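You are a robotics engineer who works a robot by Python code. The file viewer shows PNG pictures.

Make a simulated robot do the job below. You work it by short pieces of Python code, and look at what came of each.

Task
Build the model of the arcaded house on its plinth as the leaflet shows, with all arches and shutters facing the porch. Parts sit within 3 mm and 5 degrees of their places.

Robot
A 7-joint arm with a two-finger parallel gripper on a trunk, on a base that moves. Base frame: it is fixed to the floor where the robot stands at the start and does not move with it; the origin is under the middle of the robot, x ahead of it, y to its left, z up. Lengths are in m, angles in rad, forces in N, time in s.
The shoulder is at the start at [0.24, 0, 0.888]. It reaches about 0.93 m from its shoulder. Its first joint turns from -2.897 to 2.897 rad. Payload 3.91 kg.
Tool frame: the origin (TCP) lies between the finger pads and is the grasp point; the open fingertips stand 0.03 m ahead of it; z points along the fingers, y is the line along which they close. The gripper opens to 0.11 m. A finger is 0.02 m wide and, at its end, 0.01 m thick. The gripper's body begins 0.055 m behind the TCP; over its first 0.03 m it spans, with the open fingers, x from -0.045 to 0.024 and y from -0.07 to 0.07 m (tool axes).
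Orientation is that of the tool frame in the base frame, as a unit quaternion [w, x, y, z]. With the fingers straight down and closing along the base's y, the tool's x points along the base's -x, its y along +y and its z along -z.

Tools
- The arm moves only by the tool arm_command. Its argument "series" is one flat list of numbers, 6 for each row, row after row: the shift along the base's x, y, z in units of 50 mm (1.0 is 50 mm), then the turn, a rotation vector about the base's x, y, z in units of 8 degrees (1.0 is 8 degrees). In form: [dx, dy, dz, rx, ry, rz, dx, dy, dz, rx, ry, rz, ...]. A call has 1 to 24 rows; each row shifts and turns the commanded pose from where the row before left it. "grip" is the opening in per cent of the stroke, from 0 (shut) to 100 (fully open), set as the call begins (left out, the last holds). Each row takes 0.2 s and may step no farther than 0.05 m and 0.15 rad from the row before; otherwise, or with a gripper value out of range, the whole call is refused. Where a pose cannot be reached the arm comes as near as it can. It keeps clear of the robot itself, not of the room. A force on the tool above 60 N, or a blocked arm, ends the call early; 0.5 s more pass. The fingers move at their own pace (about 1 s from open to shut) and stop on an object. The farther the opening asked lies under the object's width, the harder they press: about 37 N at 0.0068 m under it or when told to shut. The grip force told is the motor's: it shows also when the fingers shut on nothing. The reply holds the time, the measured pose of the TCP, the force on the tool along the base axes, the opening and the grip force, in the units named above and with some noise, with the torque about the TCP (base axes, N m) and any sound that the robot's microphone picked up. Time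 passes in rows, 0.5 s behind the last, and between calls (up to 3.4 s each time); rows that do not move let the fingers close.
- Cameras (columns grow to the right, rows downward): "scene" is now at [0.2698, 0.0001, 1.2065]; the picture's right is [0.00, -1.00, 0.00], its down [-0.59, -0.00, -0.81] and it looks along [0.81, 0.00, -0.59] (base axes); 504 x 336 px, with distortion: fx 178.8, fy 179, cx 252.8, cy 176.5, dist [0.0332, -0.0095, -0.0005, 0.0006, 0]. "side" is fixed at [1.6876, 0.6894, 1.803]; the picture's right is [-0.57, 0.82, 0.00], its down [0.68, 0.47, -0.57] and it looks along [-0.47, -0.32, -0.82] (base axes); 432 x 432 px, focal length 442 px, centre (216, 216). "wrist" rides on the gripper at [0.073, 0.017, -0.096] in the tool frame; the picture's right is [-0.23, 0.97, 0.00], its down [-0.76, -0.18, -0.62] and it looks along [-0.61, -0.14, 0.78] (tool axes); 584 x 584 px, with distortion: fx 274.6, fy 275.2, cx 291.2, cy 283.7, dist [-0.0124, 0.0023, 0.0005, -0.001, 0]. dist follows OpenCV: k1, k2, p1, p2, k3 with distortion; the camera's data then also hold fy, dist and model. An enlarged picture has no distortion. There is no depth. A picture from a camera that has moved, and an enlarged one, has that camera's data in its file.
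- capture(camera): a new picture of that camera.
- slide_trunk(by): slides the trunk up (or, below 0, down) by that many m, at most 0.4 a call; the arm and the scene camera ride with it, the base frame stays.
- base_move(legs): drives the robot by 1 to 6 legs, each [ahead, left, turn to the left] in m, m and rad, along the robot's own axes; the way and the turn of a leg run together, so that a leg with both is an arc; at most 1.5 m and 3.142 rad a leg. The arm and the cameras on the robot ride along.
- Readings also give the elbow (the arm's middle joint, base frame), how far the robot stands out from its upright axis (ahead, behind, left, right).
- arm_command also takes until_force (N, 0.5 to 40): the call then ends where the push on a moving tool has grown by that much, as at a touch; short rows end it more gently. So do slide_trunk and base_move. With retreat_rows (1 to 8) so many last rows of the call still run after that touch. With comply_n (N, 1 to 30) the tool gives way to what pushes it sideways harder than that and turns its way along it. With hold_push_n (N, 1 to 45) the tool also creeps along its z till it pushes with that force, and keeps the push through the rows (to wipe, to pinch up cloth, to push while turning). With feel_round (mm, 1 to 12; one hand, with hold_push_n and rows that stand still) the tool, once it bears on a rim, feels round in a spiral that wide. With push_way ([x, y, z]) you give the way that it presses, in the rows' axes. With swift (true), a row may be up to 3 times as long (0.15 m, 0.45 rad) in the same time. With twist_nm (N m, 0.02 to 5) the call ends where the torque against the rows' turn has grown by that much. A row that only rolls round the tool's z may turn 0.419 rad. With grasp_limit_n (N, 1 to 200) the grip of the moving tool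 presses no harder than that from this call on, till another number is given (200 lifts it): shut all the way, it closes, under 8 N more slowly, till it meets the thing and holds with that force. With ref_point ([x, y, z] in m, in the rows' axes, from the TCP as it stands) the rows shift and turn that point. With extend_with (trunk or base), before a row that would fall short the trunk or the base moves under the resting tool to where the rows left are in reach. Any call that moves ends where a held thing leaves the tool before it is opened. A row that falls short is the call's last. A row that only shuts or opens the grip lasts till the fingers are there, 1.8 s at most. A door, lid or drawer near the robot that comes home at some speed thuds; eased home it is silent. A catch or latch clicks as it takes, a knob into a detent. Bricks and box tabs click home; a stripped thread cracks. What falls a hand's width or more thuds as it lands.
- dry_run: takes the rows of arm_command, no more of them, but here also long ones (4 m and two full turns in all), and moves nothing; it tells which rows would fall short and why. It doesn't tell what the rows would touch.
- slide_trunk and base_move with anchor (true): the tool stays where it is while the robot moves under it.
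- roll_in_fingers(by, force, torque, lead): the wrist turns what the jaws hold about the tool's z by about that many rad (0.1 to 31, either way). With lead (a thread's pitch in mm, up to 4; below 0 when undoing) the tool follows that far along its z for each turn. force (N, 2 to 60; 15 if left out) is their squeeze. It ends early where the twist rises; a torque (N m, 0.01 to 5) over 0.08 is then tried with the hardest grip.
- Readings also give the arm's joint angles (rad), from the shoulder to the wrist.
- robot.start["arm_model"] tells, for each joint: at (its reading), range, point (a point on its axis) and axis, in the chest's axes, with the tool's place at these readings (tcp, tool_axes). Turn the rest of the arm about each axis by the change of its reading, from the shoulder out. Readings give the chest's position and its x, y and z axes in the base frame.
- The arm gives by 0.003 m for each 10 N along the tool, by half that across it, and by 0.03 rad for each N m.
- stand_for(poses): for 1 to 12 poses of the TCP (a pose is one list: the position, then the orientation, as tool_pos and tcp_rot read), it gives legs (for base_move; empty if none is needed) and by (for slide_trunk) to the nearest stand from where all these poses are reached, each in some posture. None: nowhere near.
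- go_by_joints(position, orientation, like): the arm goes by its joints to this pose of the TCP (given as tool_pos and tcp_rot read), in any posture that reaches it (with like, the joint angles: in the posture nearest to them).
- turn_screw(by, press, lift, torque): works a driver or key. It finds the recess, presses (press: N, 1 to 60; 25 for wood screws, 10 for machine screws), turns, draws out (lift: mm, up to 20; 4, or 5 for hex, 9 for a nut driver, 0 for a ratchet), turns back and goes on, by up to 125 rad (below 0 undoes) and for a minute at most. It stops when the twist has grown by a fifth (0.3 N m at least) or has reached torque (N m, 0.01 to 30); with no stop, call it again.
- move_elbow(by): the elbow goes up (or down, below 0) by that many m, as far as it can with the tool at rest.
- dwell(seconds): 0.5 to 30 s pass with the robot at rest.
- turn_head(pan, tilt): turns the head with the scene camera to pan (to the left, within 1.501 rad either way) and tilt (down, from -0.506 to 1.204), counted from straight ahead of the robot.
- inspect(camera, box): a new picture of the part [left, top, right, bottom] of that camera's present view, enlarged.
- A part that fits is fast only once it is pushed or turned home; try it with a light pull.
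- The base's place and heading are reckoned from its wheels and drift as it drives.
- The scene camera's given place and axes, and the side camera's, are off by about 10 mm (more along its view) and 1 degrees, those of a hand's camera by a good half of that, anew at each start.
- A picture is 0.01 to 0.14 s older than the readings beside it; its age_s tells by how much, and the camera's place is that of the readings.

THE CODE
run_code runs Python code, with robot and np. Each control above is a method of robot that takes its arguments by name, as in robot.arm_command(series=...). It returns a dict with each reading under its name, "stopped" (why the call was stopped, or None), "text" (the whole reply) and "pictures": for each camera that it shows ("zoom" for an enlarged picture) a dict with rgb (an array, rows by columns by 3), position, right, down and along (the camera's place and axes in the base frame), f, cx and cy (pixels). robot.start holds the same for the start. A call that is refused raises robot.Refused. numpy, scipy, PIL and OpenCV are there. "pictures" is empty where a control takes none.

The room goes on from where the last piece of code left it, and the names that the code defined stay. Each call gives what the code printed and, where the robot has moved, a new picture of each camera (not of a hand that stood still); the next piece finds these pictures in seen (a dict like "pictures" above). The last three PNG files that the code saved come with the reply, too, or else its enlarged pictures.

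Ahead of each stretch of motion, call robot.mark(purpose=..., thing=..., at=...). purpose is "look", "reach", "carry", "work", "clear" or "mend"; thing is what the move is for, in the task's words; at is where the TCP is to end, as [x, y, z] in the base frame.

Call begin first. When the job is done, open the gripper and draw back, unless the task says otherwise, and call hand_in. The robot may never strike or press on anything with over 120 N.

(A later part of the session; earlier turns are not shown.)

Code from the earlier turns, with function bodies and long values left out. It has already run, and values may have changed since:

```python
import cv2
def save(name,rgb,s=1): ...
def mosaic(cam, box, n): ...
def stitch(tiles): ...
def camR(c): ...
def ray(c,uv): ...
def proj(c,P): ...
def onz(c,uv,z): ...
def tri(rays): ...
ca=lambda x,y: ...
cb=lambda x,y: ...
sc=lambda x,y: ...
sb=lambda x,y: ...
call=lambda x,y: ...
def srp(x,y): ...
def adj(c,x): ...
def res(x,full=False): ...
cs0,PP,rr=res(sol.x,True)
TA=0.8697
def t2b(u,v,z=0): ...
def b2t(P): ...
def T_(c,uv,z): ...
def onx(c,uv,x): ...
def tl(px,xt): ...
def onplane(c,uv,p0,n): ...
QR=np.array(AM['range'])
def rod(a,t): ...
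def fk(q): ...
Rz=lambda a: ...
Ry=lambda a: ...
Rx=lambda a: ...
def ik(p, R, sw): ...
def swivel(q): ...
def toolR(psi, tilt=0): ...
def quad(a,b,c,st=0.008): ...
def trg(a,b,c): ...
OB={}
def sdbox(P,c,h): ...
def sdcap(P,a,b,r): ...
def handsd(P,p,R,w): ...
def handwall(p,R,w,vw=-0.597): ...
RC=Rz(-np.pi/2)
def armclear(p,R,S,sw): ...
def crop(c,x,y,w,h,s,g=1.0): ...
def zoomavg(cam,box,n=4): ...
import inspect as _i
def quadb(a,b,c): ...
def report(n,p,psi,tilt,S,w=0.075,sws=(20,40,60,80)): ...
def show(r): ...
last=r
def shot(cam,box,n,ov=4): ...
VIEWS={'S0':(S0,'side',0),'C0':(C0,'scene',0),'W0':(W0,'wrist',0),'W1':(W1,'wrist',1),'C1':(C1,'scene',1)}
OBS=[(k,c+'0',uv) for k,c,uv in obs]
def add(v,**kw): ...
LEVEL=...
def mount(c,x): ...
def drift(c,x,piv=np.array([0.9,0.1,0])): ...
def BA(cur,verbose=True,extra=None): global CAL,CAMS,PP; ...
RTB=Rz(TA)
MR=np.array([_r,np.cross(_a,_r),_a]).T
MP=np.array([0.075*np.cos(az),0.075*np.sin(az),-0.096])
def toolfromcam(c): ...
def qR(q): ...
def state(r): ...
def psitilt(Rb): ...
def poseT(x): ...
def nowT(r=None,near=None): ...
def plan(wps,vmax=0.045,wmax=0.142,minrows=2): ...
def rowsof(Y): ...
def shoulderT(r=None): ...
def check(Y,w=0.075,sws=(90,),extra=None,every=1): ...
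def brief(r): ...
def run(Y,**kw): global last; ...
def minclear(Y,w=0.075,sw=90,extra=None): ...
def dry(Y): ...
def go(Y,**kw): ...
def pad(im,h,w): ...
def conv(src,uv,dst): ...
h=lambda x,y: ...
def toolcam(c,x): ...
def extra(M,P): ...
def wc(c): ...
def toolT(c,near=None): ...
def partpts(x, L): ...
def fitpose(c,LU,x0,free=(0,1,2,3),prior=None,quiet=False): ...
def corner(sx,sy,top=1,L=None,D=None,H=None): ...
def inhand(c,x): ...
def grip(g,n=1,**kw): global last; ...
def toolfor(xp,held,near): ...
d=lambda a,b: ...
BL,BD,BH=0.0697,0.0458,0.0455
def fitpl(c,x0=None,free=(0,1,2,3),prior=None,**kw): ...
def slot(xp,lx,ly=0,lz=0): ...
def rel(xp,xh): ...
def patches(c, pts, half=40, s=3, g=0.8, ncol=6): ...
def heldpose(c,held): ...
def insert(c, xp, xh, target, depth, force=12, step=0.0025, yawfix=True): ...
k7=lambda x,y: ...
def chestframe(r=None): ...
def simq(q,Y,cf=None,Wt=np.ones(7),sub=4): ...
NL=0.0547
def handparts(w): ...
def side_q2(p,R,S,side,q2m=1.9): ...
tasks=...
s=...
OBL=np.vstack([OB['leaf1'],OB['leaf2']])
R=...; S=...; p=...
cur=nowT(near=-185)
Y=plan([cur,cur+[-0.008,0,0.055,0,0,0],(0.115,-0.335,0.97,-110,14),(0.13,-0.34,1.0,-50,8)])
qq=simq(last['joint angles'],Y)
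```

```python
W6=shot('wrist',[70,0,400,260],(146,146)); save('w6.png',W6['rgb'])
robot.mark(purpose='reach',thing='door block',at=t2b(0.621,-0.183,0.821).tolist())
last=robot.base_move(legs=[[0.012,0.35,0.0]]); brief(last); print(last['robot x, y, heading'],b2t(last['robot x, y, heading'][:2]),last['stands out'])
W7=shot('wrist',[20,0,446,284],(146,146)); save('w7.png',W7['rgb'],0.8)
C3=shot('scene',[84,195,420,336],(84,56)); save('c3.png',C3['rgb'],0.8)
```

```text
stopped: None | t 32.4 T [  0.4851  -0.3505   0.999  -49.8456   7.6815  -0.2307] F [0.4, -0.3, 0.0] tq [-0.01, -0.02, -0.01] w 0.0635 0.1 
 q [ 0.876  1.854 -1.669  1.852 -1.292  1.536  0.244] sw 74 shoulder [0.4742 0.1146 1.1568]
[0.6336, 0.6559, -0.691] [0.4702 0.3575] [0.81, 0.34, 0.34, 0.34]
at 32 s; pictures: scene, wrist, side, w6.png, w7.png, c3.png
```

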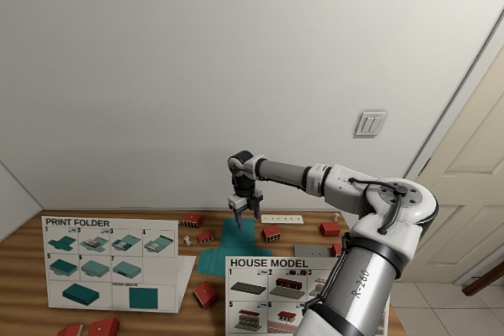

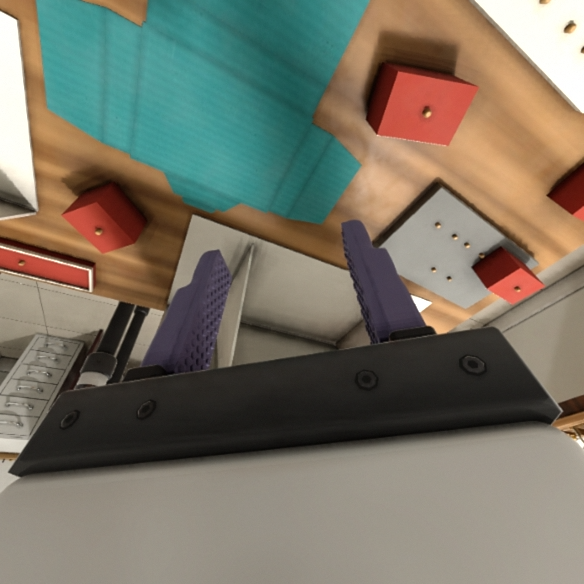

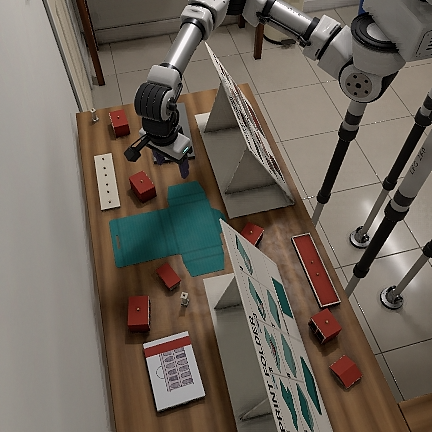

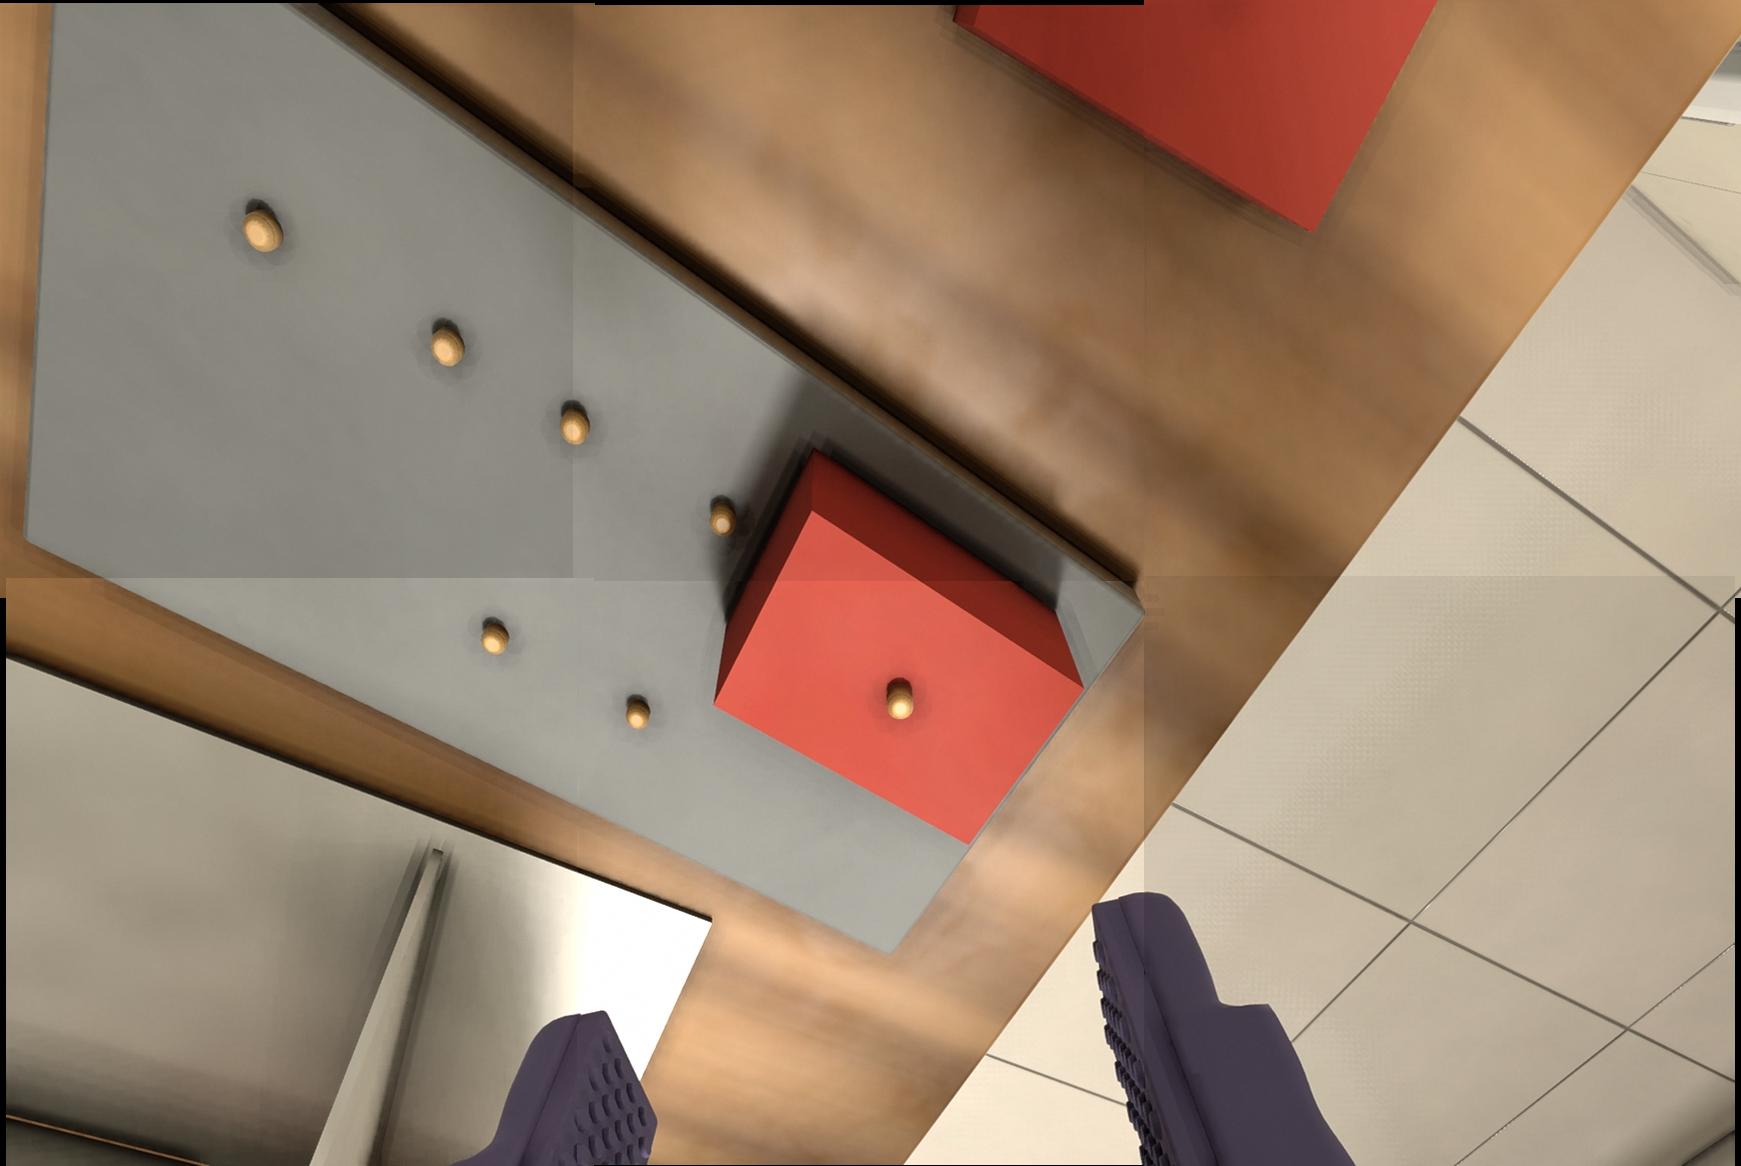

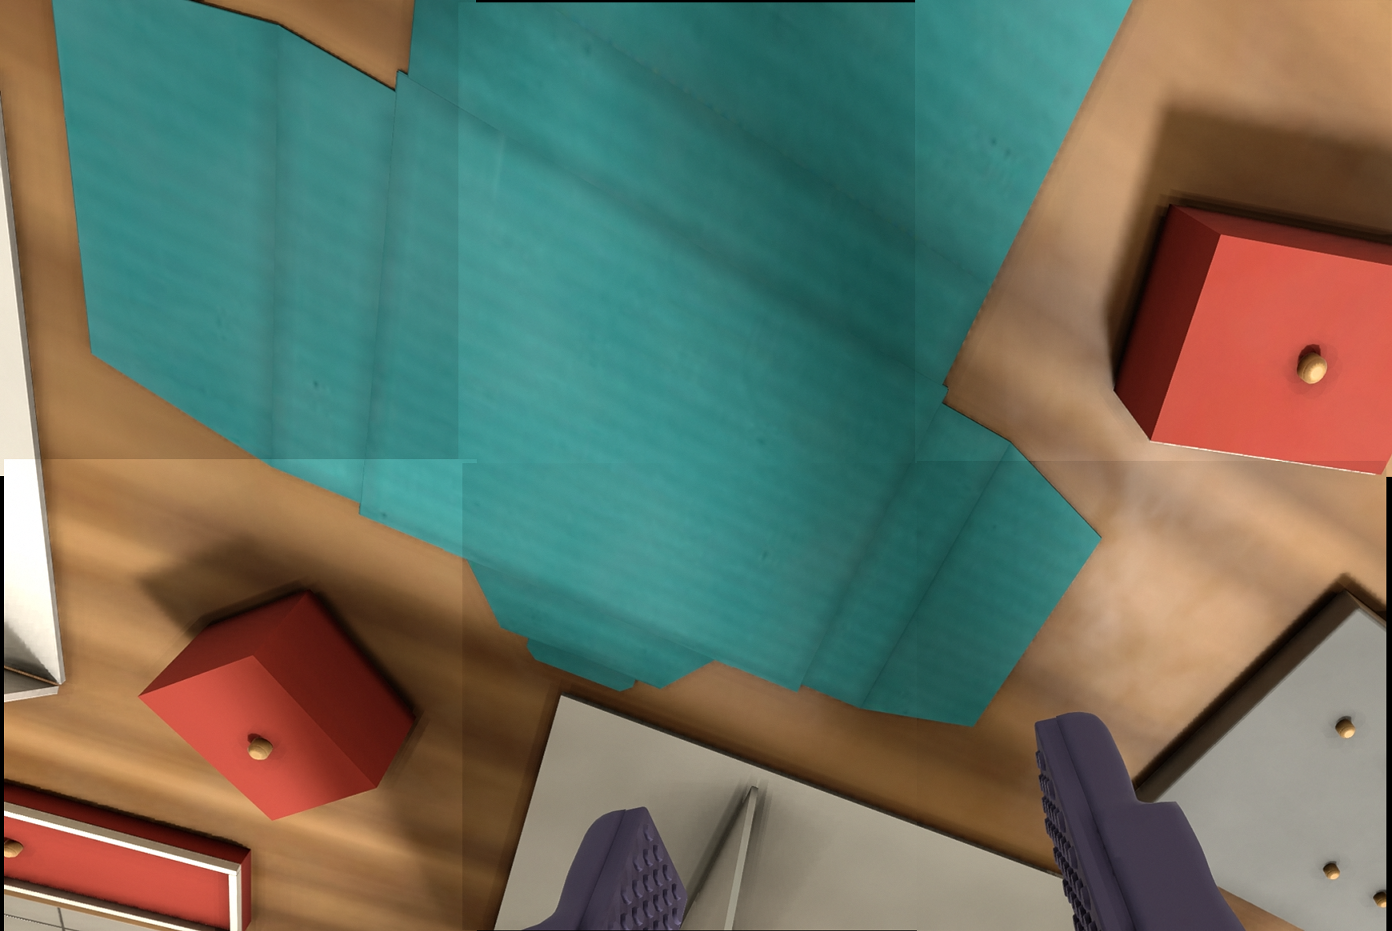

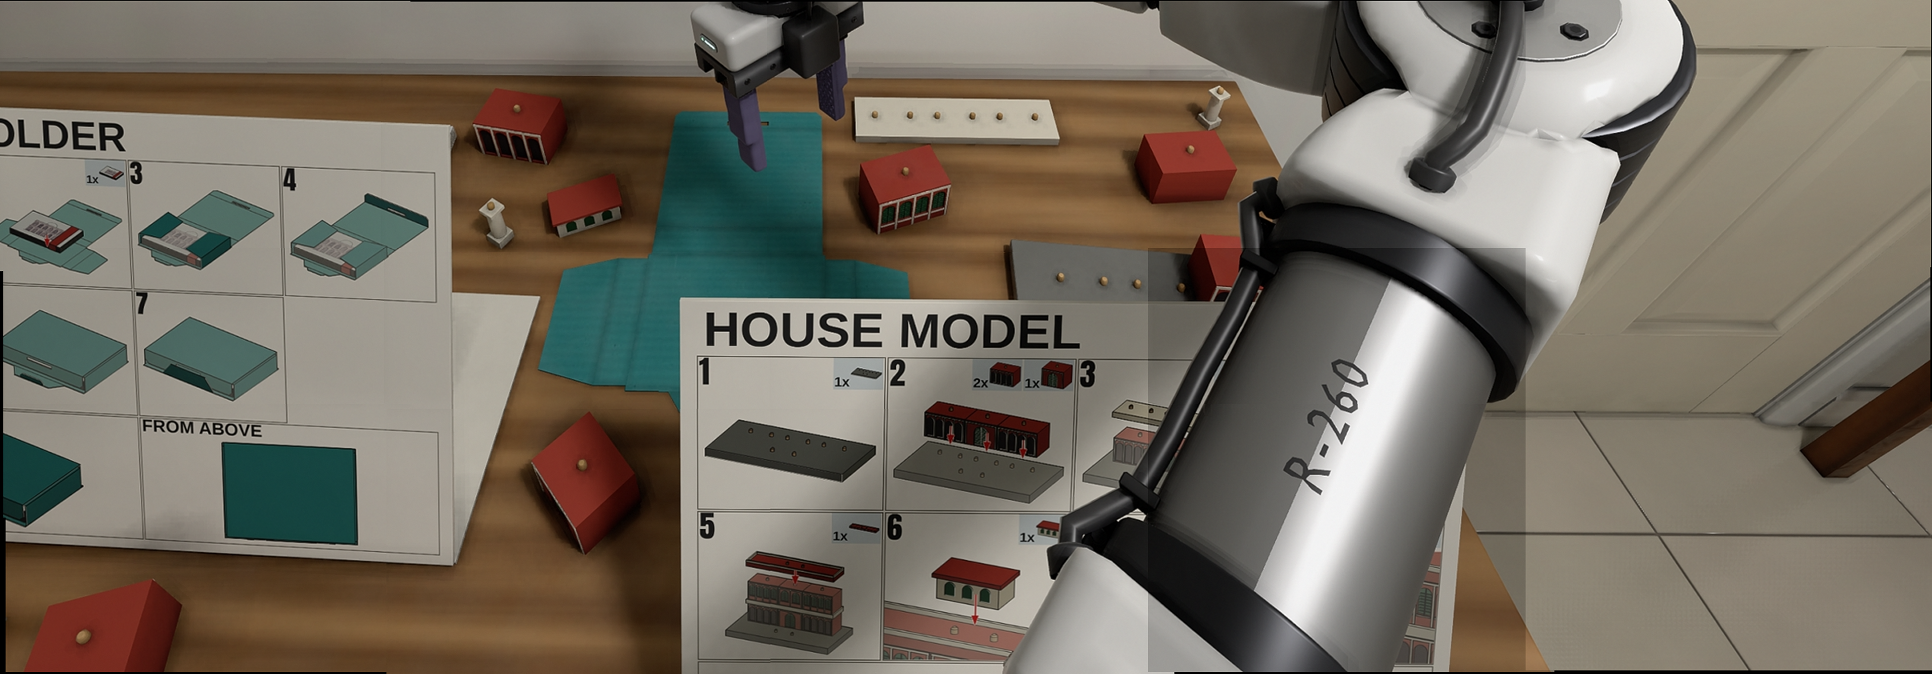

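```python
VIEWS['W6']=(W6,'wrist',1); VIEWS['W7']=(W7,'wrist',2); VIEWS['C3']=(C3,'scene',2)
k8=lambda x,y:(x/0.8,y/0.8)
add('W6',p6=(263,231),p5=(447,346),p4=(574,426),p3=(722,519),q2=(495,639),q1=(638,714),plc=(1144,613),plc4=(891,953),plc3=(25,539),Bb1=(1313,232),foot=(710,922))
add('W7',E=k8(260,747),Epf=k8(139,695),Epb=k8(253,656),Emb=k8(377,787),Emf=k8(274,820),C=k8(1312,367),p6=k8(1345,727),q2=k8(1331,870),r1=k8(12,848),plc2=k8(1361,606),foot1=k8(563,697))
add('C3',D=k8(517,107),col2=k8(491,204),C=k8(905,171),s6=k8(874,115),s5=k8(909,115),s4=k8(936,115),s3=k8(972,116),s2=k8(999,116),s1=k8(1034,117),B=k8(1190,149),col1=k8(1221,90),p6=k8(1060,277),p5=k8(1104,280),p4=k8(1138,283),E=k8(582,464),N=k8(82,635),L2=k8(452,125),L1=k8(681,298),Epb=k8(589,412),Epf=k8(529,463),Emf=k8(581,525),foot2=k8(539,296))
add('S0',E=sb(875,114),Emb=sb(861,49),Emf=sb(951,96),foot1=(945,878),foot2=sb(586,393))
OBS[:]=[o for o in OBS if o[0] not in('Lb','fa1','fa2','fa3','fa4') and not(o[0]=='T2')]
LEVEL[2]+=['E']; LEVEL[8]+=['Epf','Epb','Emb','Emf']
import re
src=_i.getsource(BA) if False else None
s=BA(2,extra=extra)
print('E L',d('Epb','Emb'),d('Epf','Emf'),'D',d('Epf','Epb'),d('Emf','Emb'))
for k in ['L0','L1','L2','foot','foot1','foot2','E','N','D','C','B','col1','col2','r1','r2','s1','s6','p3','p4','T1']: print(k,b2t(PP[k]),end='; ')
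```

```text
cost 51.7855912109015 wrist [ 0.0039 -0.0034 -0.0028 -0.0061  0.0038  0.0081] sd [0.0003 0.0007 0.0007 0.0015 0.0017 0.0015]
scene [ 0.0055 -0.0021  0.0023  0.0125  0.0094 -0.0039] drift [ 0.0061  0.0019  0.005   0.0033 -0.0007  0.0037] grid [0.6495 0.0578 0.8714 0.4024]
S0 rms 0.89 [] [ 0.     -0.     -0.      0.0001 -0.0001  0.    ]
C0 rms 0.9 [] [ 0.0002  0.0001 -0.0001  0.0007 -0.0004  0.    ]
Traceback (most recent call last):
  File "code41", line 11, in <module>
    s=BA(2,extra=extra)
  File "code19", line 49, in BA
    e=np.linalg.norm(proj(CAMS[v],np.array([PP[nm[j]] for j in byv[v][0]]))-byv[v][1],axis=1)
                     ~~~~^^^^^^^^^^^^^^^^^^^^^^^^^^^^^^^^^^^^^^^^^^^^^^^^^^
  File "code5", line 15, in proj
    P=np.atleast_2d(P); q=(P-c['position'])@camR(c)
                           ~^~~~~~~~~~~~~~
ValueError: operands could not be broadcast together with shapes (1,0) (3,)
at 32 s; pictures: none, as the robot has not moved
```

```python
print('E L',d('Epb','Emb'),d('Epf','Emf'),'D',d('Epf','Epb'),d('Emf','Emb'))
for k in ['L0','L1','L2','foot','foot1','foot2','E','N','D','C','B','col1','col2','r1','r2','s1','s6','p3','p4','T1']: print(k,b2t(PP[k]),end='; ')
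print()
for v in ('W6','W7','C3'):
    e=[np.linalg.norm(proj(CAMS[v],PP[k])[0]-uv) for k,vv,uv in OBS if vv==v and k in PP]; print(v,np.round(e,1),s.x[24+6*list(VIEWS).index(v):][:6])
NL=0.0548
xE=fitpose(wc(W7),[(corner(1,1,L=NL),k8(139,695)),(corner(1,-1,L=NL),k8(253,656)),(corner(-1,-1,L=NL),k8(377,787)),(corner(-1,1,L=NL),k8(274,820))],(0.62,-0.18,0.779,-47))
print(last['elbow'],b2t(last['elbow']))
S=shoulderT(); cur=nowT()
p,R=poseT(cur)
for sw in (74,65,60,55,50,45,40):
    q=ik(RC.T@(b2t(p)-S),RC.T@RTB.T@R,np.radians(sw)); print(sw,q,(fk(q)[2][3]-[0.1,0,0])@RC.T+S)
```

```text
E L 0.05577 0.05538 D 0.04638 0.04447
L0 [ 0.118  -0.1767  1.0443]; L1 [ 0.537  -0.1748  1.0443]; L2 [ 0.6977 -0.2901  1.0441]; foot [ 0.118  -0.2173  0.7822]; foot1 [ 0.5369 -0.2159  0.7838]; foot2 [ 0.6976 -0.3308  0.7834]; E [ 0.6225 -0.1837  0.8276]; N [ 0.8951 -0.0888  0.8279]; D [ 0.756  -0.4986  0.8278]; C [ 0.3836 -0.4293  0.8275]; B [ 0.115  -0.4572  0.8276]; col1 [ 0.0584 -0.5313  0.8277]; col2 [ 0.7467 -0.3881  0.8276]; r1 [ 0.7268 -0.0504  0.793 ]; r2 [ 0.7626 -0.0503  0.7929]; s1 [ 0.241  -0.5264  0.7927]; s6 [ 0.4043 -0.527   0.7925]; p3 [ 0.1577 -0.3357  0.7988]; p4 [ 0.1934 -0.3387  0.7988]; T1 [ 0.0074 -0.5916  0.7794]; 
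Traceback (most recent call last):
  File "code42", line 5, in <module>
    e=[np.linalg.norm(proj(CAMS[v],PP[k])[0]-uv) for k,vv,uv in OBS if vv==v and k in PP]; print(v,np.round(e,1),s.x[24+6*list(VIEWS).index(v):][:6])
                                                                                                                 ^^^
AttributeError: 'str' object has no attribute 'x'
at 32 s; pictures: none, as the robot has not moved
```

```python
for v in ('W6','W7','C3'):
    e=[np.linalg.norm(proj(CAMS[v],PP[k])[0]-uv) for k,vv,uv in OBS if vv==v and k in PP]; print(v,np.round(e,1))
OB['leaf1']=np.vstack([quadb((0.117,-0.026,0.779),(0.538,-0.025,0.779),(0.117,-0.178,1.046))]+[trg((u,-0.03,0.78),(u,-0.207,0.78),(u,-0.148,0.975)) for u in(0.2,0.452)])
OB['leaf2']=np.vstack([quadb((0.697,-0.139,0.779),(1.12,-0.139,0.779),(0.697,-0.292,1.046))]+[trg((u,-0.143,0.78),(u,-0.324,0.78),(u,-0.261,0.975)) for u in(0.781,1.035)])
OBL=np.vstack([OB['leaf1'],OB['leaf2']])
NL=0.0555
xE=fitpose(wc(W7),[(corner(1,1,L=NL),k8(139,695)),(corner(1,-1,L=NL),k8(253,656)),(corner(-1,-1,L=NL),k8(377,787)),(corner(-1,1,L=NL),k8(274,820))],(0.62,-0.18,0.779,-47))
print(last['elbow'],b2t(last['elbow']))
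def armq(q,S=None):
    cp,cR=chestframe(); P=np.array([b2t(cp+cR@x) for x in fk(q)[2]])
    return min(sdcap(OBL,P[5],P[4],0.05).min(),sdcap(OBL,P[4],P[3],0.06).min(),sdcap(OBL,P[1],P[3],0.065).min())
def simcheck(Y,w,q=None,extra=None,verbose=False):
    qq=simq(last['joint angles'] if q is None else q,Y); O=OBL if extra is None else np.vstack([OBL,extra]); out=[]
    for y,q in zip(Y,qq):
        p,R=poseT(y); p=b2t(p);R=RTB.T@R
        out.append((handsd(O,p,R,w).min()*1e3,handwall(p,R,w,-0.598)*1e3,armq(q)*1e3,np.degrees(swivel(q)),np.min(np.minimum(q-QR[:,0],QR[:,1]-q))))
        if verbose: print(np.round(y[:5],3),np.round(out[-1],1),np.round(q,2))
    o=np.array(out); print('rows',len(Y)-1,'min hand %.0f wall %.0f arm %.0f'%tuple(o[:,:3].min(0)),'sw %.0f..%.0f end %.0f'%(o[:,3].min(),o[:,3].max(),o[-1,3]),'limit %.2f'%o[:,4].min(),'q end',np.round(qq[-1],2)); return qq,o
S=shoulderT(); cur=nowT()
gE=np.r_[0.6225+0.0012,-0.1837-0.0013,0.7795+0.041,-47.5,8,0]
preE=gE+[-0.006,-0.012,0.05,0,0,0]
Y=plan([cur,(0.56,-0.31,0.915,-47.5,8),(0.598,-0.245,0.882,-47.5,8),preE,gE+[-0.001,-0.002,0.03,0,0,0],gE],vmax=0.035)
p,R=poseT(cur)
for sw in (74,60,55,50,45):
    q=ik(RC.T@(b2t(p)-S),RC.T@RTB.T@R,np.radians(sw)); print(sw,q,(fk(q)[2][3]-[0.1,0,0])@RC.T+S); simcheck(Y,0.0635,q)
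```

```text
W6 [0.5 0.1 0.4 0.4 0.3 0.4 0.3 2.  0.4 0.3 1.2]
W7 [0.6 1.4 0.3 0.4 1.9 0.6 1.2 0.6 0.6 1.8 0.9]
C3 [1.3 1.1 0.4 1.3 0.9 0.7 0.7 0.4 1.  0.2 1.  0.4 0.8 1.3 0.5 0.6 0.6 0.6 0.6 1.8 6.5 0.2]
fit [  0.6217  -0.1834   0.7797 -45.1788   0.       0.    ] res [ 0.2  1.9  0.7 -1.4  0.2 -0.3 -1.2 -0.2]
[0.8569, 0.1552, 1.2517] [ 0.2316 -0.1361  1.2517]
74 [ 0.8669  1.8497 -1.665   1.8545 -1.2965  1.5371  0.2501] [ 0.2324 -0.1369  1.2527]
rows 10 min hand 9 wall 128 arm -6 sw 74..76 end 76 limit 0.31 q end [ 0.56  1.62 -1.99  2.21 -1.67  1.29  0.9 ]
60 [ 0.8305  2.042  -1.8254  1.8545 -1.1409  1.3537  0.1823] [ 0.2574 -0.1298  1.3123]
rows 10 min hand 9 wall 128 arm 11 sw 60..61 end 61 limit 0.12 q end [ 0.45  1.83 -2.13  2.21 -1.56  1.05  0.91]
55 [ 0.808   2.109  -1.8887  1.8545 -1.0807  1.2911  0.1503] [ 0.2698 -0.1272  1.3319]
rows 10 min hand 9 wall 128 arm 17 sw 55..55 end 55 limit 0.06 q end [ 0.4   1.9  -2.19  2.21 -1.51  0.96  0.91]
50 [ 0.7794  2.1745 -1.9566  1.8545 -1.0172  1.2306  0.1138] [ 0.2838 -0.1246  1.3502]
rows 10 min hand 9 wall 128 arm 24 sw 49..50 end 49 limit -0.01 q end [ 0.34  1.97 -2.26  2.21 -1.46  0.87  0.9 ]
45 [ 0.7439  2.2382 -2.0301  1.8545 -0.9498  1.1725  0.0723] [ 0.2994 -0.1221  1.3673]
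rows 10 min hand 9 wall 128 arm 30 sw 43..45 end 43 limit -0.07 q end [ 0.27  2.04 -2.33  2.21 -1.4   0.78  0.88]
at 32 s; pictures: none, as the robot has not moved
```

```python
ax=(PP['Epb']+PP['Epf']-PP['Emb']-PP['Emf']); print('E yaw',np.degrees(np.arctan2(ax[1],ax[0])-TA))
OG=OBL[(np.abs(OBL[:,0]-0.62)<0.2)]
def clr(y,sw=44,w=0.0635):
    p,R=poseT(y); p=b2t(p);R=RTB.T@R
    q=ik(RC.T@(p-S),RC.T@R,np.radians(sw)); P=(fk(q)[2]-[0.1,0,0])@RC.T+S
    return handsd(OG,p,R,w).min()*1e3,sdcap(OG,P[5],P[4],0.05).min()*1e3
for t in (5,6.5,8):
    g=gE.copy(); g[3]=-46.5; g[4]=t
    print('tilt',t,'at grasp',np.round(clr(g)))
    for dz in (0.02,0.045):
        print(' dz',dz,[(k,tuple(np.round(clr(g+[k*.688/1e3,-k*.725/1e3,dz,0,0,0])).astype(int).tolist())) for k in (-20,-10,0,10,20,30)])
g=gE.copy(); g[3]=-46.5; g[4]=6.5
for v in (-0.19,-0.21,-0.23,-0.25,-0.27,-0.29):
    print(v,[(u,tuple(np.round(clr([u,v,0.873,-46.5,6.5])).astype(int).tolist())) for u in (0.59,0.6,0.61,0.62,0.63)])
```

```text
E yaw -44.40411064810366
tilt 5 at grasp [12. 19.]
 dz 0.02 [(-20, (10, 15)), (-10, (10, 21)), (0, (7, 28)), (10, (4, 35)), (20, (4, 33)), (30, (4, 24))]
 dz 0.045 [(-20, (7, 29)), (-10, (2, 35)), (0, (2, 42)), (10, (2, 48)), (20, (-4, 44)), (30, (-4, 35))]
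tilt 6.5 at grasp [12. 23.]
 dz 0.02 [(-20, (11, 18)), (-10, (11, 25)), (0, (6, 32)), (10, (5, 37)), (20, (4, 28)), (30, (4, 19))]
 dz 0.045 [(-20, (4, 32)), (-10, (2, 38)), (0, (2, 45)), (10, (-1, 48)), (20, (-2, 39)), (30, (-4, 30))]
tilt 8 at grasp [13. 26.]
 dz 0.02 [(-20, (12, 21)), (-10, (9, 28)), (0, (7, 35)), (10, (6, 32)), (20, (5, 23)), (30, (3, 14))]
 dz 0.045 [(-20, (4, 35)), (-10, (3, 41)), (0, (2, 48)), (10, (-1, 43)), (20, (-1, 34)), (30, (-2, 25))]
-0.19 [(0.59, (25, 27)), (0.6, (19, 34)), (0.61, (12, 41)), (0.62, (6, 48)), (0.63, (-2, 53))]
-0.21 [(0.59, (35, 36)), (0.6, (29, 42)), (0.61, (20, 48)), (0.62, (12, 44)), (0.63, (5, 38))]
-0.23 [(0.59, (43, 47)), (0.6, (34, 48)), (0.61, (26, 40)), (0.62, (17, 32)), (0.63, (10, 25))]
-0.25 [(0.59, (38, 49)), (0.6, (28, 40)), (0.61, (18, 31)), (0.62, (9, 23)), (0.63, (1, 15))]
-0.27 [(0.59, (36, 46)), (0.6, (26, 37)), (0.61, (17, 28)), (0.62, (7, 18)), (0.63, (0, 10))]
-0.29 [(0.59, (42, 47)), (0.6, (33, 38)), (0.61, (24, 29)), (0.62, (15, 20)), (0.63, (6, 11))]
at 32 s; pictures: none, as the robot has not moved
```

```python
Sx=shot('side',[120,110,192,182],(72,72))
Sxa=dict(CAMS['S0']); Sxa.update(rgb=Sx['rgb'],f=Sx['f'],cx=Sx['cx'],cy=Sx['cy'])
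def sidecam(Sx):
    d=dict(CAMS['S0']); d.update(rgb=Sx['rgb'],f=Sx['f'],cx=Sx['cx'],cy=Sx['cy']); return d
def drawbox(im,c,p,R,cen,hf,s=1,col=(0,255,255),Rb=np.eye(3)):
    C=np.array([[i,j,k] for i in(-1,1) for j in(-1,1) for k in(-1,1)])*hf@Rb.T+cen
    U=proj(c,p+C@R.T)*s
    for a in range(8):
        for b in (1,2,4):
            if not a&b: cv2.line(im,tuple(U[a].astype(int)),tuple(U[a|b].astype(int)),col,1)
im=cv2.resize(Sx['rgb'],None,fx=2.5,fy=2.5,interpolation=cv2.INTER_CUBIC); im=(255*(im/255.)**0.6).astype(np.uint8)
p,R=toolfromcam(W7)
for c_,h_ in handparts(0.0635): drawbox(im,Sxa,p,R,np.array(c_),np.array(h_),2.5)
drawbox(im,Sxa,p,R,MP+MR@[0,0,-0.016],np.array([.0125,.0125,.014]),2.5,(255,255,0),MR)
save('sx.png',im)
```

```text
at 32 s; pictures: sx.png
```

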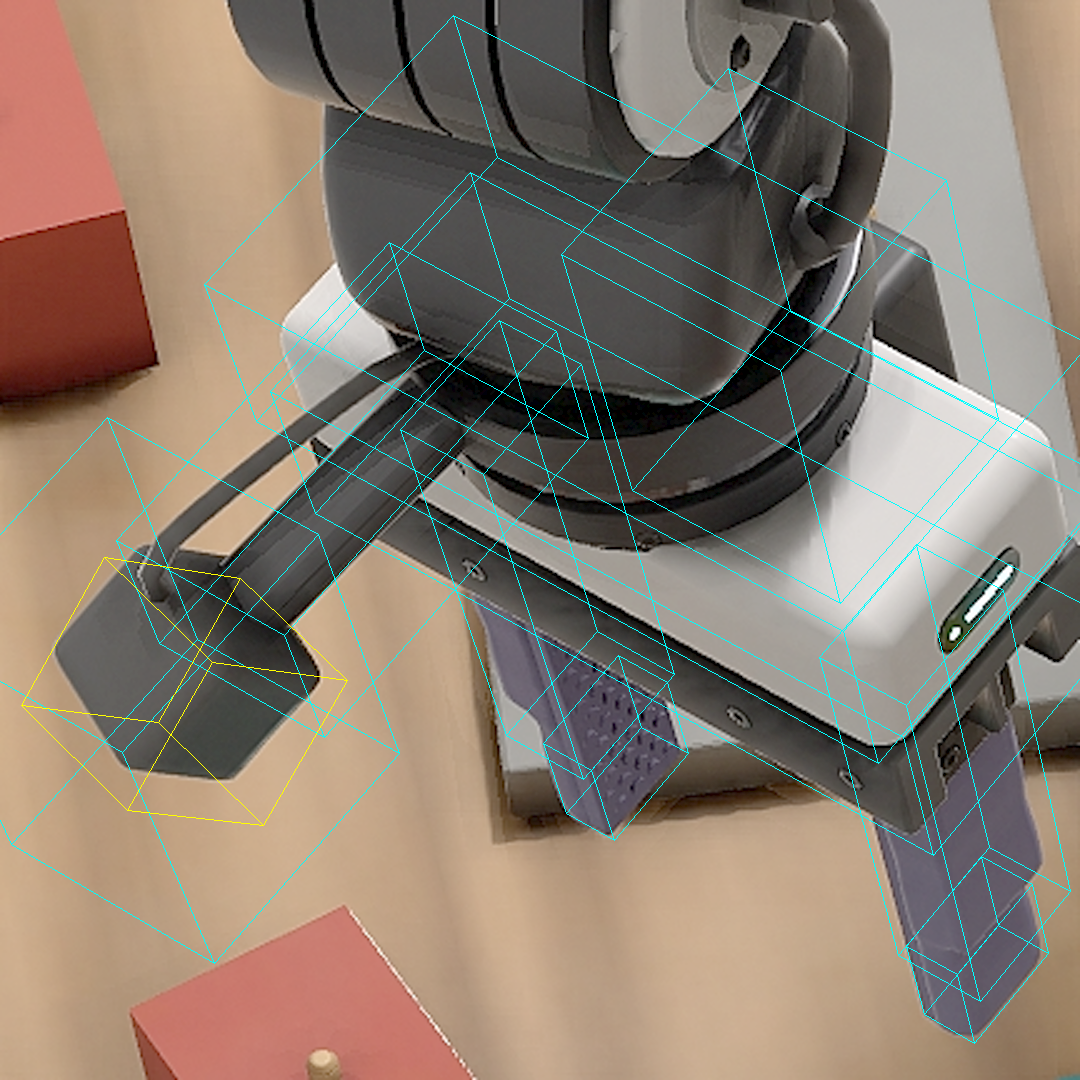

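```python
def handparts(w):
    f=w/2
    return [((0,f+.005,.02),(.01,.005,.01)),((0,-f-.005,.02),(.01,.005,.01)),((0,f+.008,-.03),(.012,.008,.04)),((0,-f-.008,-.03),(.012,.008,.04)),((0,0,-.07),(.024,.059,.015)),((-.025,0,-.083),(.02,.02,.028)),((0,0,-.1),(.026,.058,.016))]
CAMC=MP+MR@[0,0,-0.016]
def handsd(P,p,R,w):
    L=(P-p)@R
    d=np.min([sdbox(L,np.array(c),np.array(h)) for c,h in handparts(w)],axis=0)
    d=np.minimum(d,sdbox((L-CAMC)@MR,np.zeros(3),np.array([.0135,.0135,.015])))
    d=np.minimum(d,sdcap(L,np.array([0.02,0.005,-.125]),CAMC,0.008))
    d=np.minimum(d,sdcap(L,np.array([0,0,-.145]),np.array([0,0,-.2]),0.042))
    return np.minimum(d,np.linalg.norm(L-[0,0,-.205],axis=1)-0.055)
def handwall(p,R,w,vw=-0.598):
    m=min((p+R@c)[1]-np.abs(R[1])@h for c,h in handparts(w)); return min(m,(p-0.205*R[:,2])[1]-0.055,(p+R@CAMC)[1]-0.021)-vw
for t in (5,6.5,8):
    g=gE.copy(); g[3]=-45; g[4]=t
    print('tilt',t,'at grasp',np.round(clr(g,w=0.08)),[(dz,k,tuple(np.round(clr(g+[-k*.707/1e3,-k*.707/1e3,dz,0,0,0],w=0.08)).astype(int).tolist())) for dz in (0.02,0.05) for k in (0,5,10)])
m1=np.array([0.575,-0.275,0.895,-45,7,0])
Y=plan([nowT(),(0.545,-0.315,0.935,-47,7.3),m1],vmax=0.04)
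qq,o=simcheck(Y,0.08,verbose=True)
```

```text
tilt 5 at grasp [24. 19.] [(0.02, 0, (16, 28)), (0.02, 5, (20, 27)), (0.02, 10, (25, 25)), (0.05, 0, (9, 45)), (0.05, 5, (13, 43)), (0.05, 10, (17, 41))]
tilt 6.5 at grasp [25. 23.] [(0.02, 0, (17, 32)), (0.02, 5, (21, 30)), (0.02, 10, (26, 29)), (0.05, 0, (8, 48)), (0.05, 5, (12, 46)), (0.05, 10, (16, 45))]
tilt 8 at grasp [24. 26.] [(0.02, 0, (19, 35)), (0.02, 5, (23, 34)), (0.02, 10, (27, 33)), (0.05, 0, (7, 51)), (0.05, 5, (11, 49)), (0.05, 10, (16, 48))]
[  0.485  -0.351   0.999 -49.846   7.681] [123.2 140.4 142.2  73.7   0.3] [ 0.88  1.85 -1.67  1.85 -1.29  1.54  0.24]
[  0.503  -0.343   0.981 -49.084   7.585] [115.4 148.2 132.3  73.8   0.3] [ 0.85  1.83 -1.69  1.88 -1.32  1.5   0.29]
[  0.527  -0.329   0.955 -47.951   7.433] [104.3 163.5 118.2  73.9   0.4] [ 0.81  1.8  -1.73  1.93 -1.36  1.46  0.35]
[  0.549  -0.311   0.93  -46.766   7.267] [ 78.6 182.7 103.5  74.    0.4] [ 0.77  1.77 -1.77  1.98 -1.4   1.42  0.42]
[  0.567  -0.288   0.906 -45.585   7.09 ] [ 60.3 207.1  80.6  74.1   0.4] [ 0.74  1.75 -1.81  2.04 -1.46  1.39  0.49]
[  0.575  -0.275   0.895 -45.      7.   ] [ 53.1 220.8  67.7  74.2   0.4] [ 0.72  1.73 -1.83  2.07 -1.48  1.37  0.53]
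rows 5 min hand 53 wall 140 arm 68 sw 74..74 end 74 limit 0.31 q end [ 0.72  1.73 -1.83  2.07 -1.48  1.37  0.53]
at 32 s; pictures: none, as the robot has not moved
```

```python
robot.mark(purpose='reach',thing='door block',at=t2b(0.623,-0.184,0.821).tolist())
go(Y,grip=75)
S=shoulderT(); p,R=poseT(nowT())
ez={sw:((fk(ik(RC.T@(b2t(p)-S),RC.T@RTB.T@R,np.radians(sw)))[2][3]-[0.1,0,0])@RC.T+S)[2] for sw in (74,43)}
print(ez,last['elbow'])
last=robot.move_elbow(by=float(ez[43]-ez[74])); brief(last); print(last['elbow'])
W8=shot('wrist',[60,60,344,344],(146,146)); save('w8.png',W8['rgb'])
```

```text
stopped: None | t 33.8 T [  0.575   -0.275    0.8953 -44.879    7.1086   0.1928] F [0.8, 0.1, -1.1] tq [-0.01, -0.01, 0.02] w 0.0824 0.1 
 q [ 0.723  1.737 -1.834  2.068 -1.48   1.368  0.525] sw 74 shoulder [0.4743 0.1144 1.1568]
  > joints allow a turn about the tool's z of: [2.618, -3.491]
{74: np.float64(1.2073322024477635), 43: np.float64(1.33895220070974)} [0.9106, 0.155, 1.2082]
stopped: None | t 35.0 T [  0.5753  -0.2753   0.8958 -44.879    7.1086   0.1928] F [1.1, 0.3, 0.8] tq [0.0, 0.0, 0.03] w 0.0824 0.1 
 q [ 0.525  2.142 -2.173  2.068 -1.159  0.939  0.403] sw 44 shoulder [0.4753 0.115  1.1558]
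[0.9574, 0.2218, 1.3336]
at 35 s; pictures: scene, wrist, side, w8.png
```

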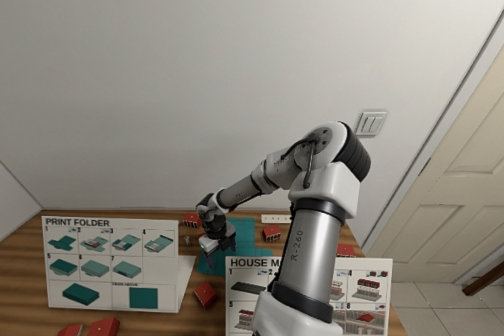

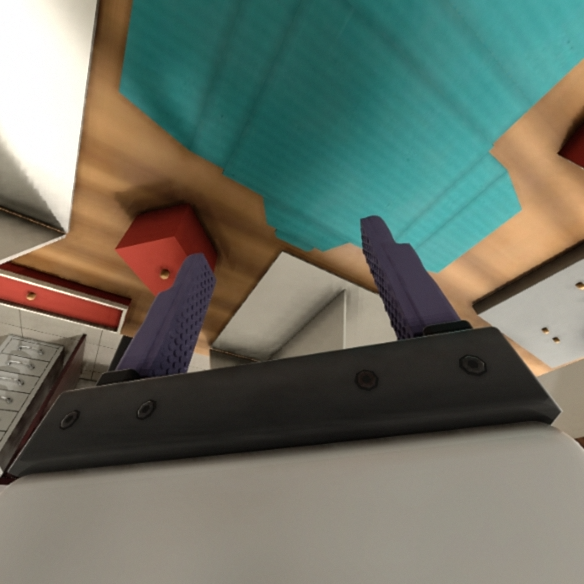

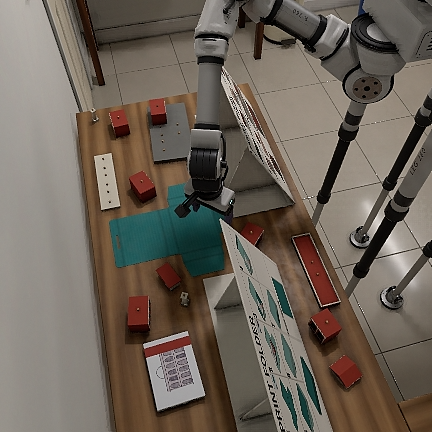

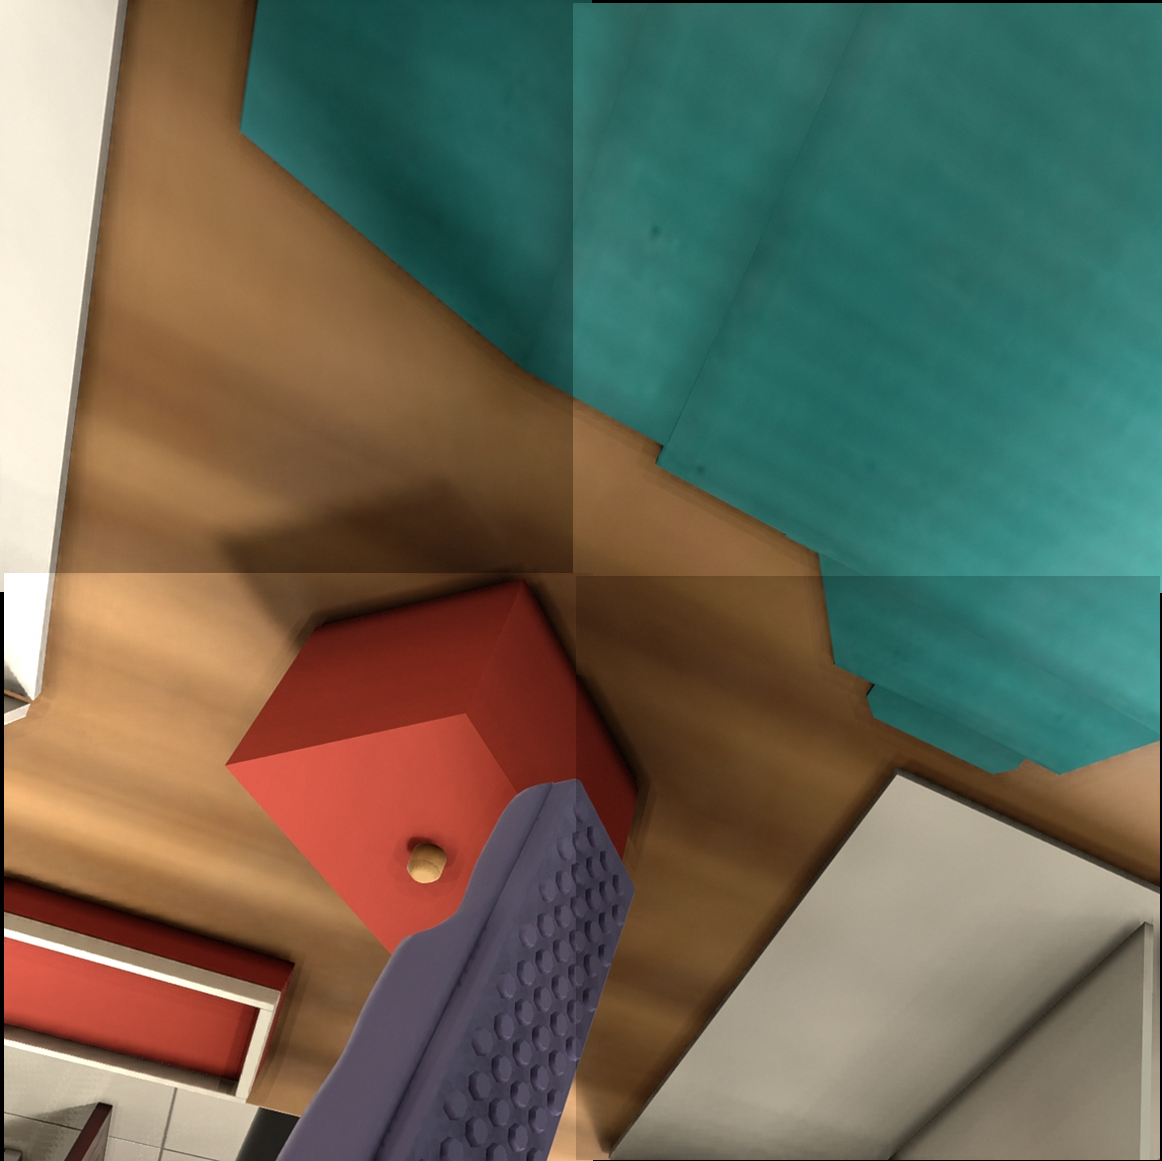

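```python
cn=lambda sx,sy,t=1:corner(sx,sy,t,L=NL)
PEG=(0,0,BH+0.0034)
xE=fitpose(wc(W8),[(cn(1,1),(225,766)),(cn(1,-1),(466,714)),(cn(1,-1,0),(523,579)),(cn(1,1,0),(316,628)),(cn(-1,-1,0),(637,791)),(PEG,(427,862))],(0.62,-0.18,0.779,-45))
cur=toolT(W8); print(cur)
gE=np.r_[b2t(partpts(xE,(0.0018,0.0003,0.0405))[0]),xE[3],7.5,0]
yv=np.r_[toolR(gE[3])[:,1],0,0,0]
hE=gE+0.009*yv+[0,0,0.049,0,0,0]
Y=plan([cur,(0.598,-0.222,0.877,-45,7.3),hE],vmax=0.03)
qq,o=simcheck(Y,0.0824,verbose=True); print([clr(Y[-1],sw,0.0824) for sw in (44,56,66)])
if o[:,0].min()>13: go(Y)
W9=shot('wrist',[120,80,404,364],(146,146)); save('w9.png',W9['rgb'])
```

```text
fit [  0.6239  -0.1804   0.7786 -45.6251   0.       0.    ] res [ 1.2 -0.2 -1.7  1.1  1.4  0.1  2.2 -1.6 -0.1 -4.2 -2.8  3.7]
[  0.5761  -0.2739   0.8946 -44.7263   7.0907   0.2405]
[  0.576  -0.274   0.895 -44.726   7.091] [ 52.5 221.8  66.7  44.4   0. ] [ 0.52  2.14 -2.17  2.07 -1.16  0.94  0.4 ]
[  0.581  -0.259   0.889 -44.754   7.141] [ 49.  236.7  60.2  44.    0. ] [ 0.51  2.15 -2.18  2.11 -1.18  0.92  0.45]
[  0.59   -0.238   0.882 -44.871   7.226] [ 44.2 257.6  53.7  43.5   0. ] [ 0.48  2.15 -2.2   2.16 -1.21  0.88  0.53]
[  0.6    -0.217   0.876 -45.047   7.323] [ 40.2 278.   50.3  43.2   0. ] [ 0.44  2.15 -2.21  2.21 -1.25  0.86  0.62]
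[  0.612  -0.197   0.87  -45.4     7.437] [ 22.7 297.4  46.4  43.1   0. ] [ 0.4   2.15 -2.22  2.24 -1.27  0.84  0.71]
[  0.619  -0.188   0.868 -45.625   7.5  ] [ 14.  306.9  46.7  43.1   0. ] [ 0.38  2.15 -2.22  2.26 -1.29  0.83  0.76]
rows 5 min hand 14 wall 222 arm 46 sw 43..44 end 43 limit 0.01 q end [ 0.38  2.15 -2.22  2.26 -1.29  0.83  0.76]
[(np.float64(14.026805684334162), np.float64(45.897399102931516)), (np.float64(14.026805684334162), np.float64(36.72748899857464)), (np.float64(14.026805684334162), np.float64(27.139540410356794))]
stopped: None | t 36.5 T [  0.6165  -0.1896   0.8677 -45.9372   7.4672  -0.2056] F [0.3, 0.0, -0.1] tq [-0.01, 0.01, -0.01] w 0.0824 0.0 
 q [ 0.531  1.929 -2.028  2.264 -1.456  1.089  0.833] sw 60 shoulder [0.4741 0.1151 1.1563]
  > joints allow a turn about the tool's z of: [2.269, -3.84]
at 37 s; pictures: scene, wrist, side, w9.png
```

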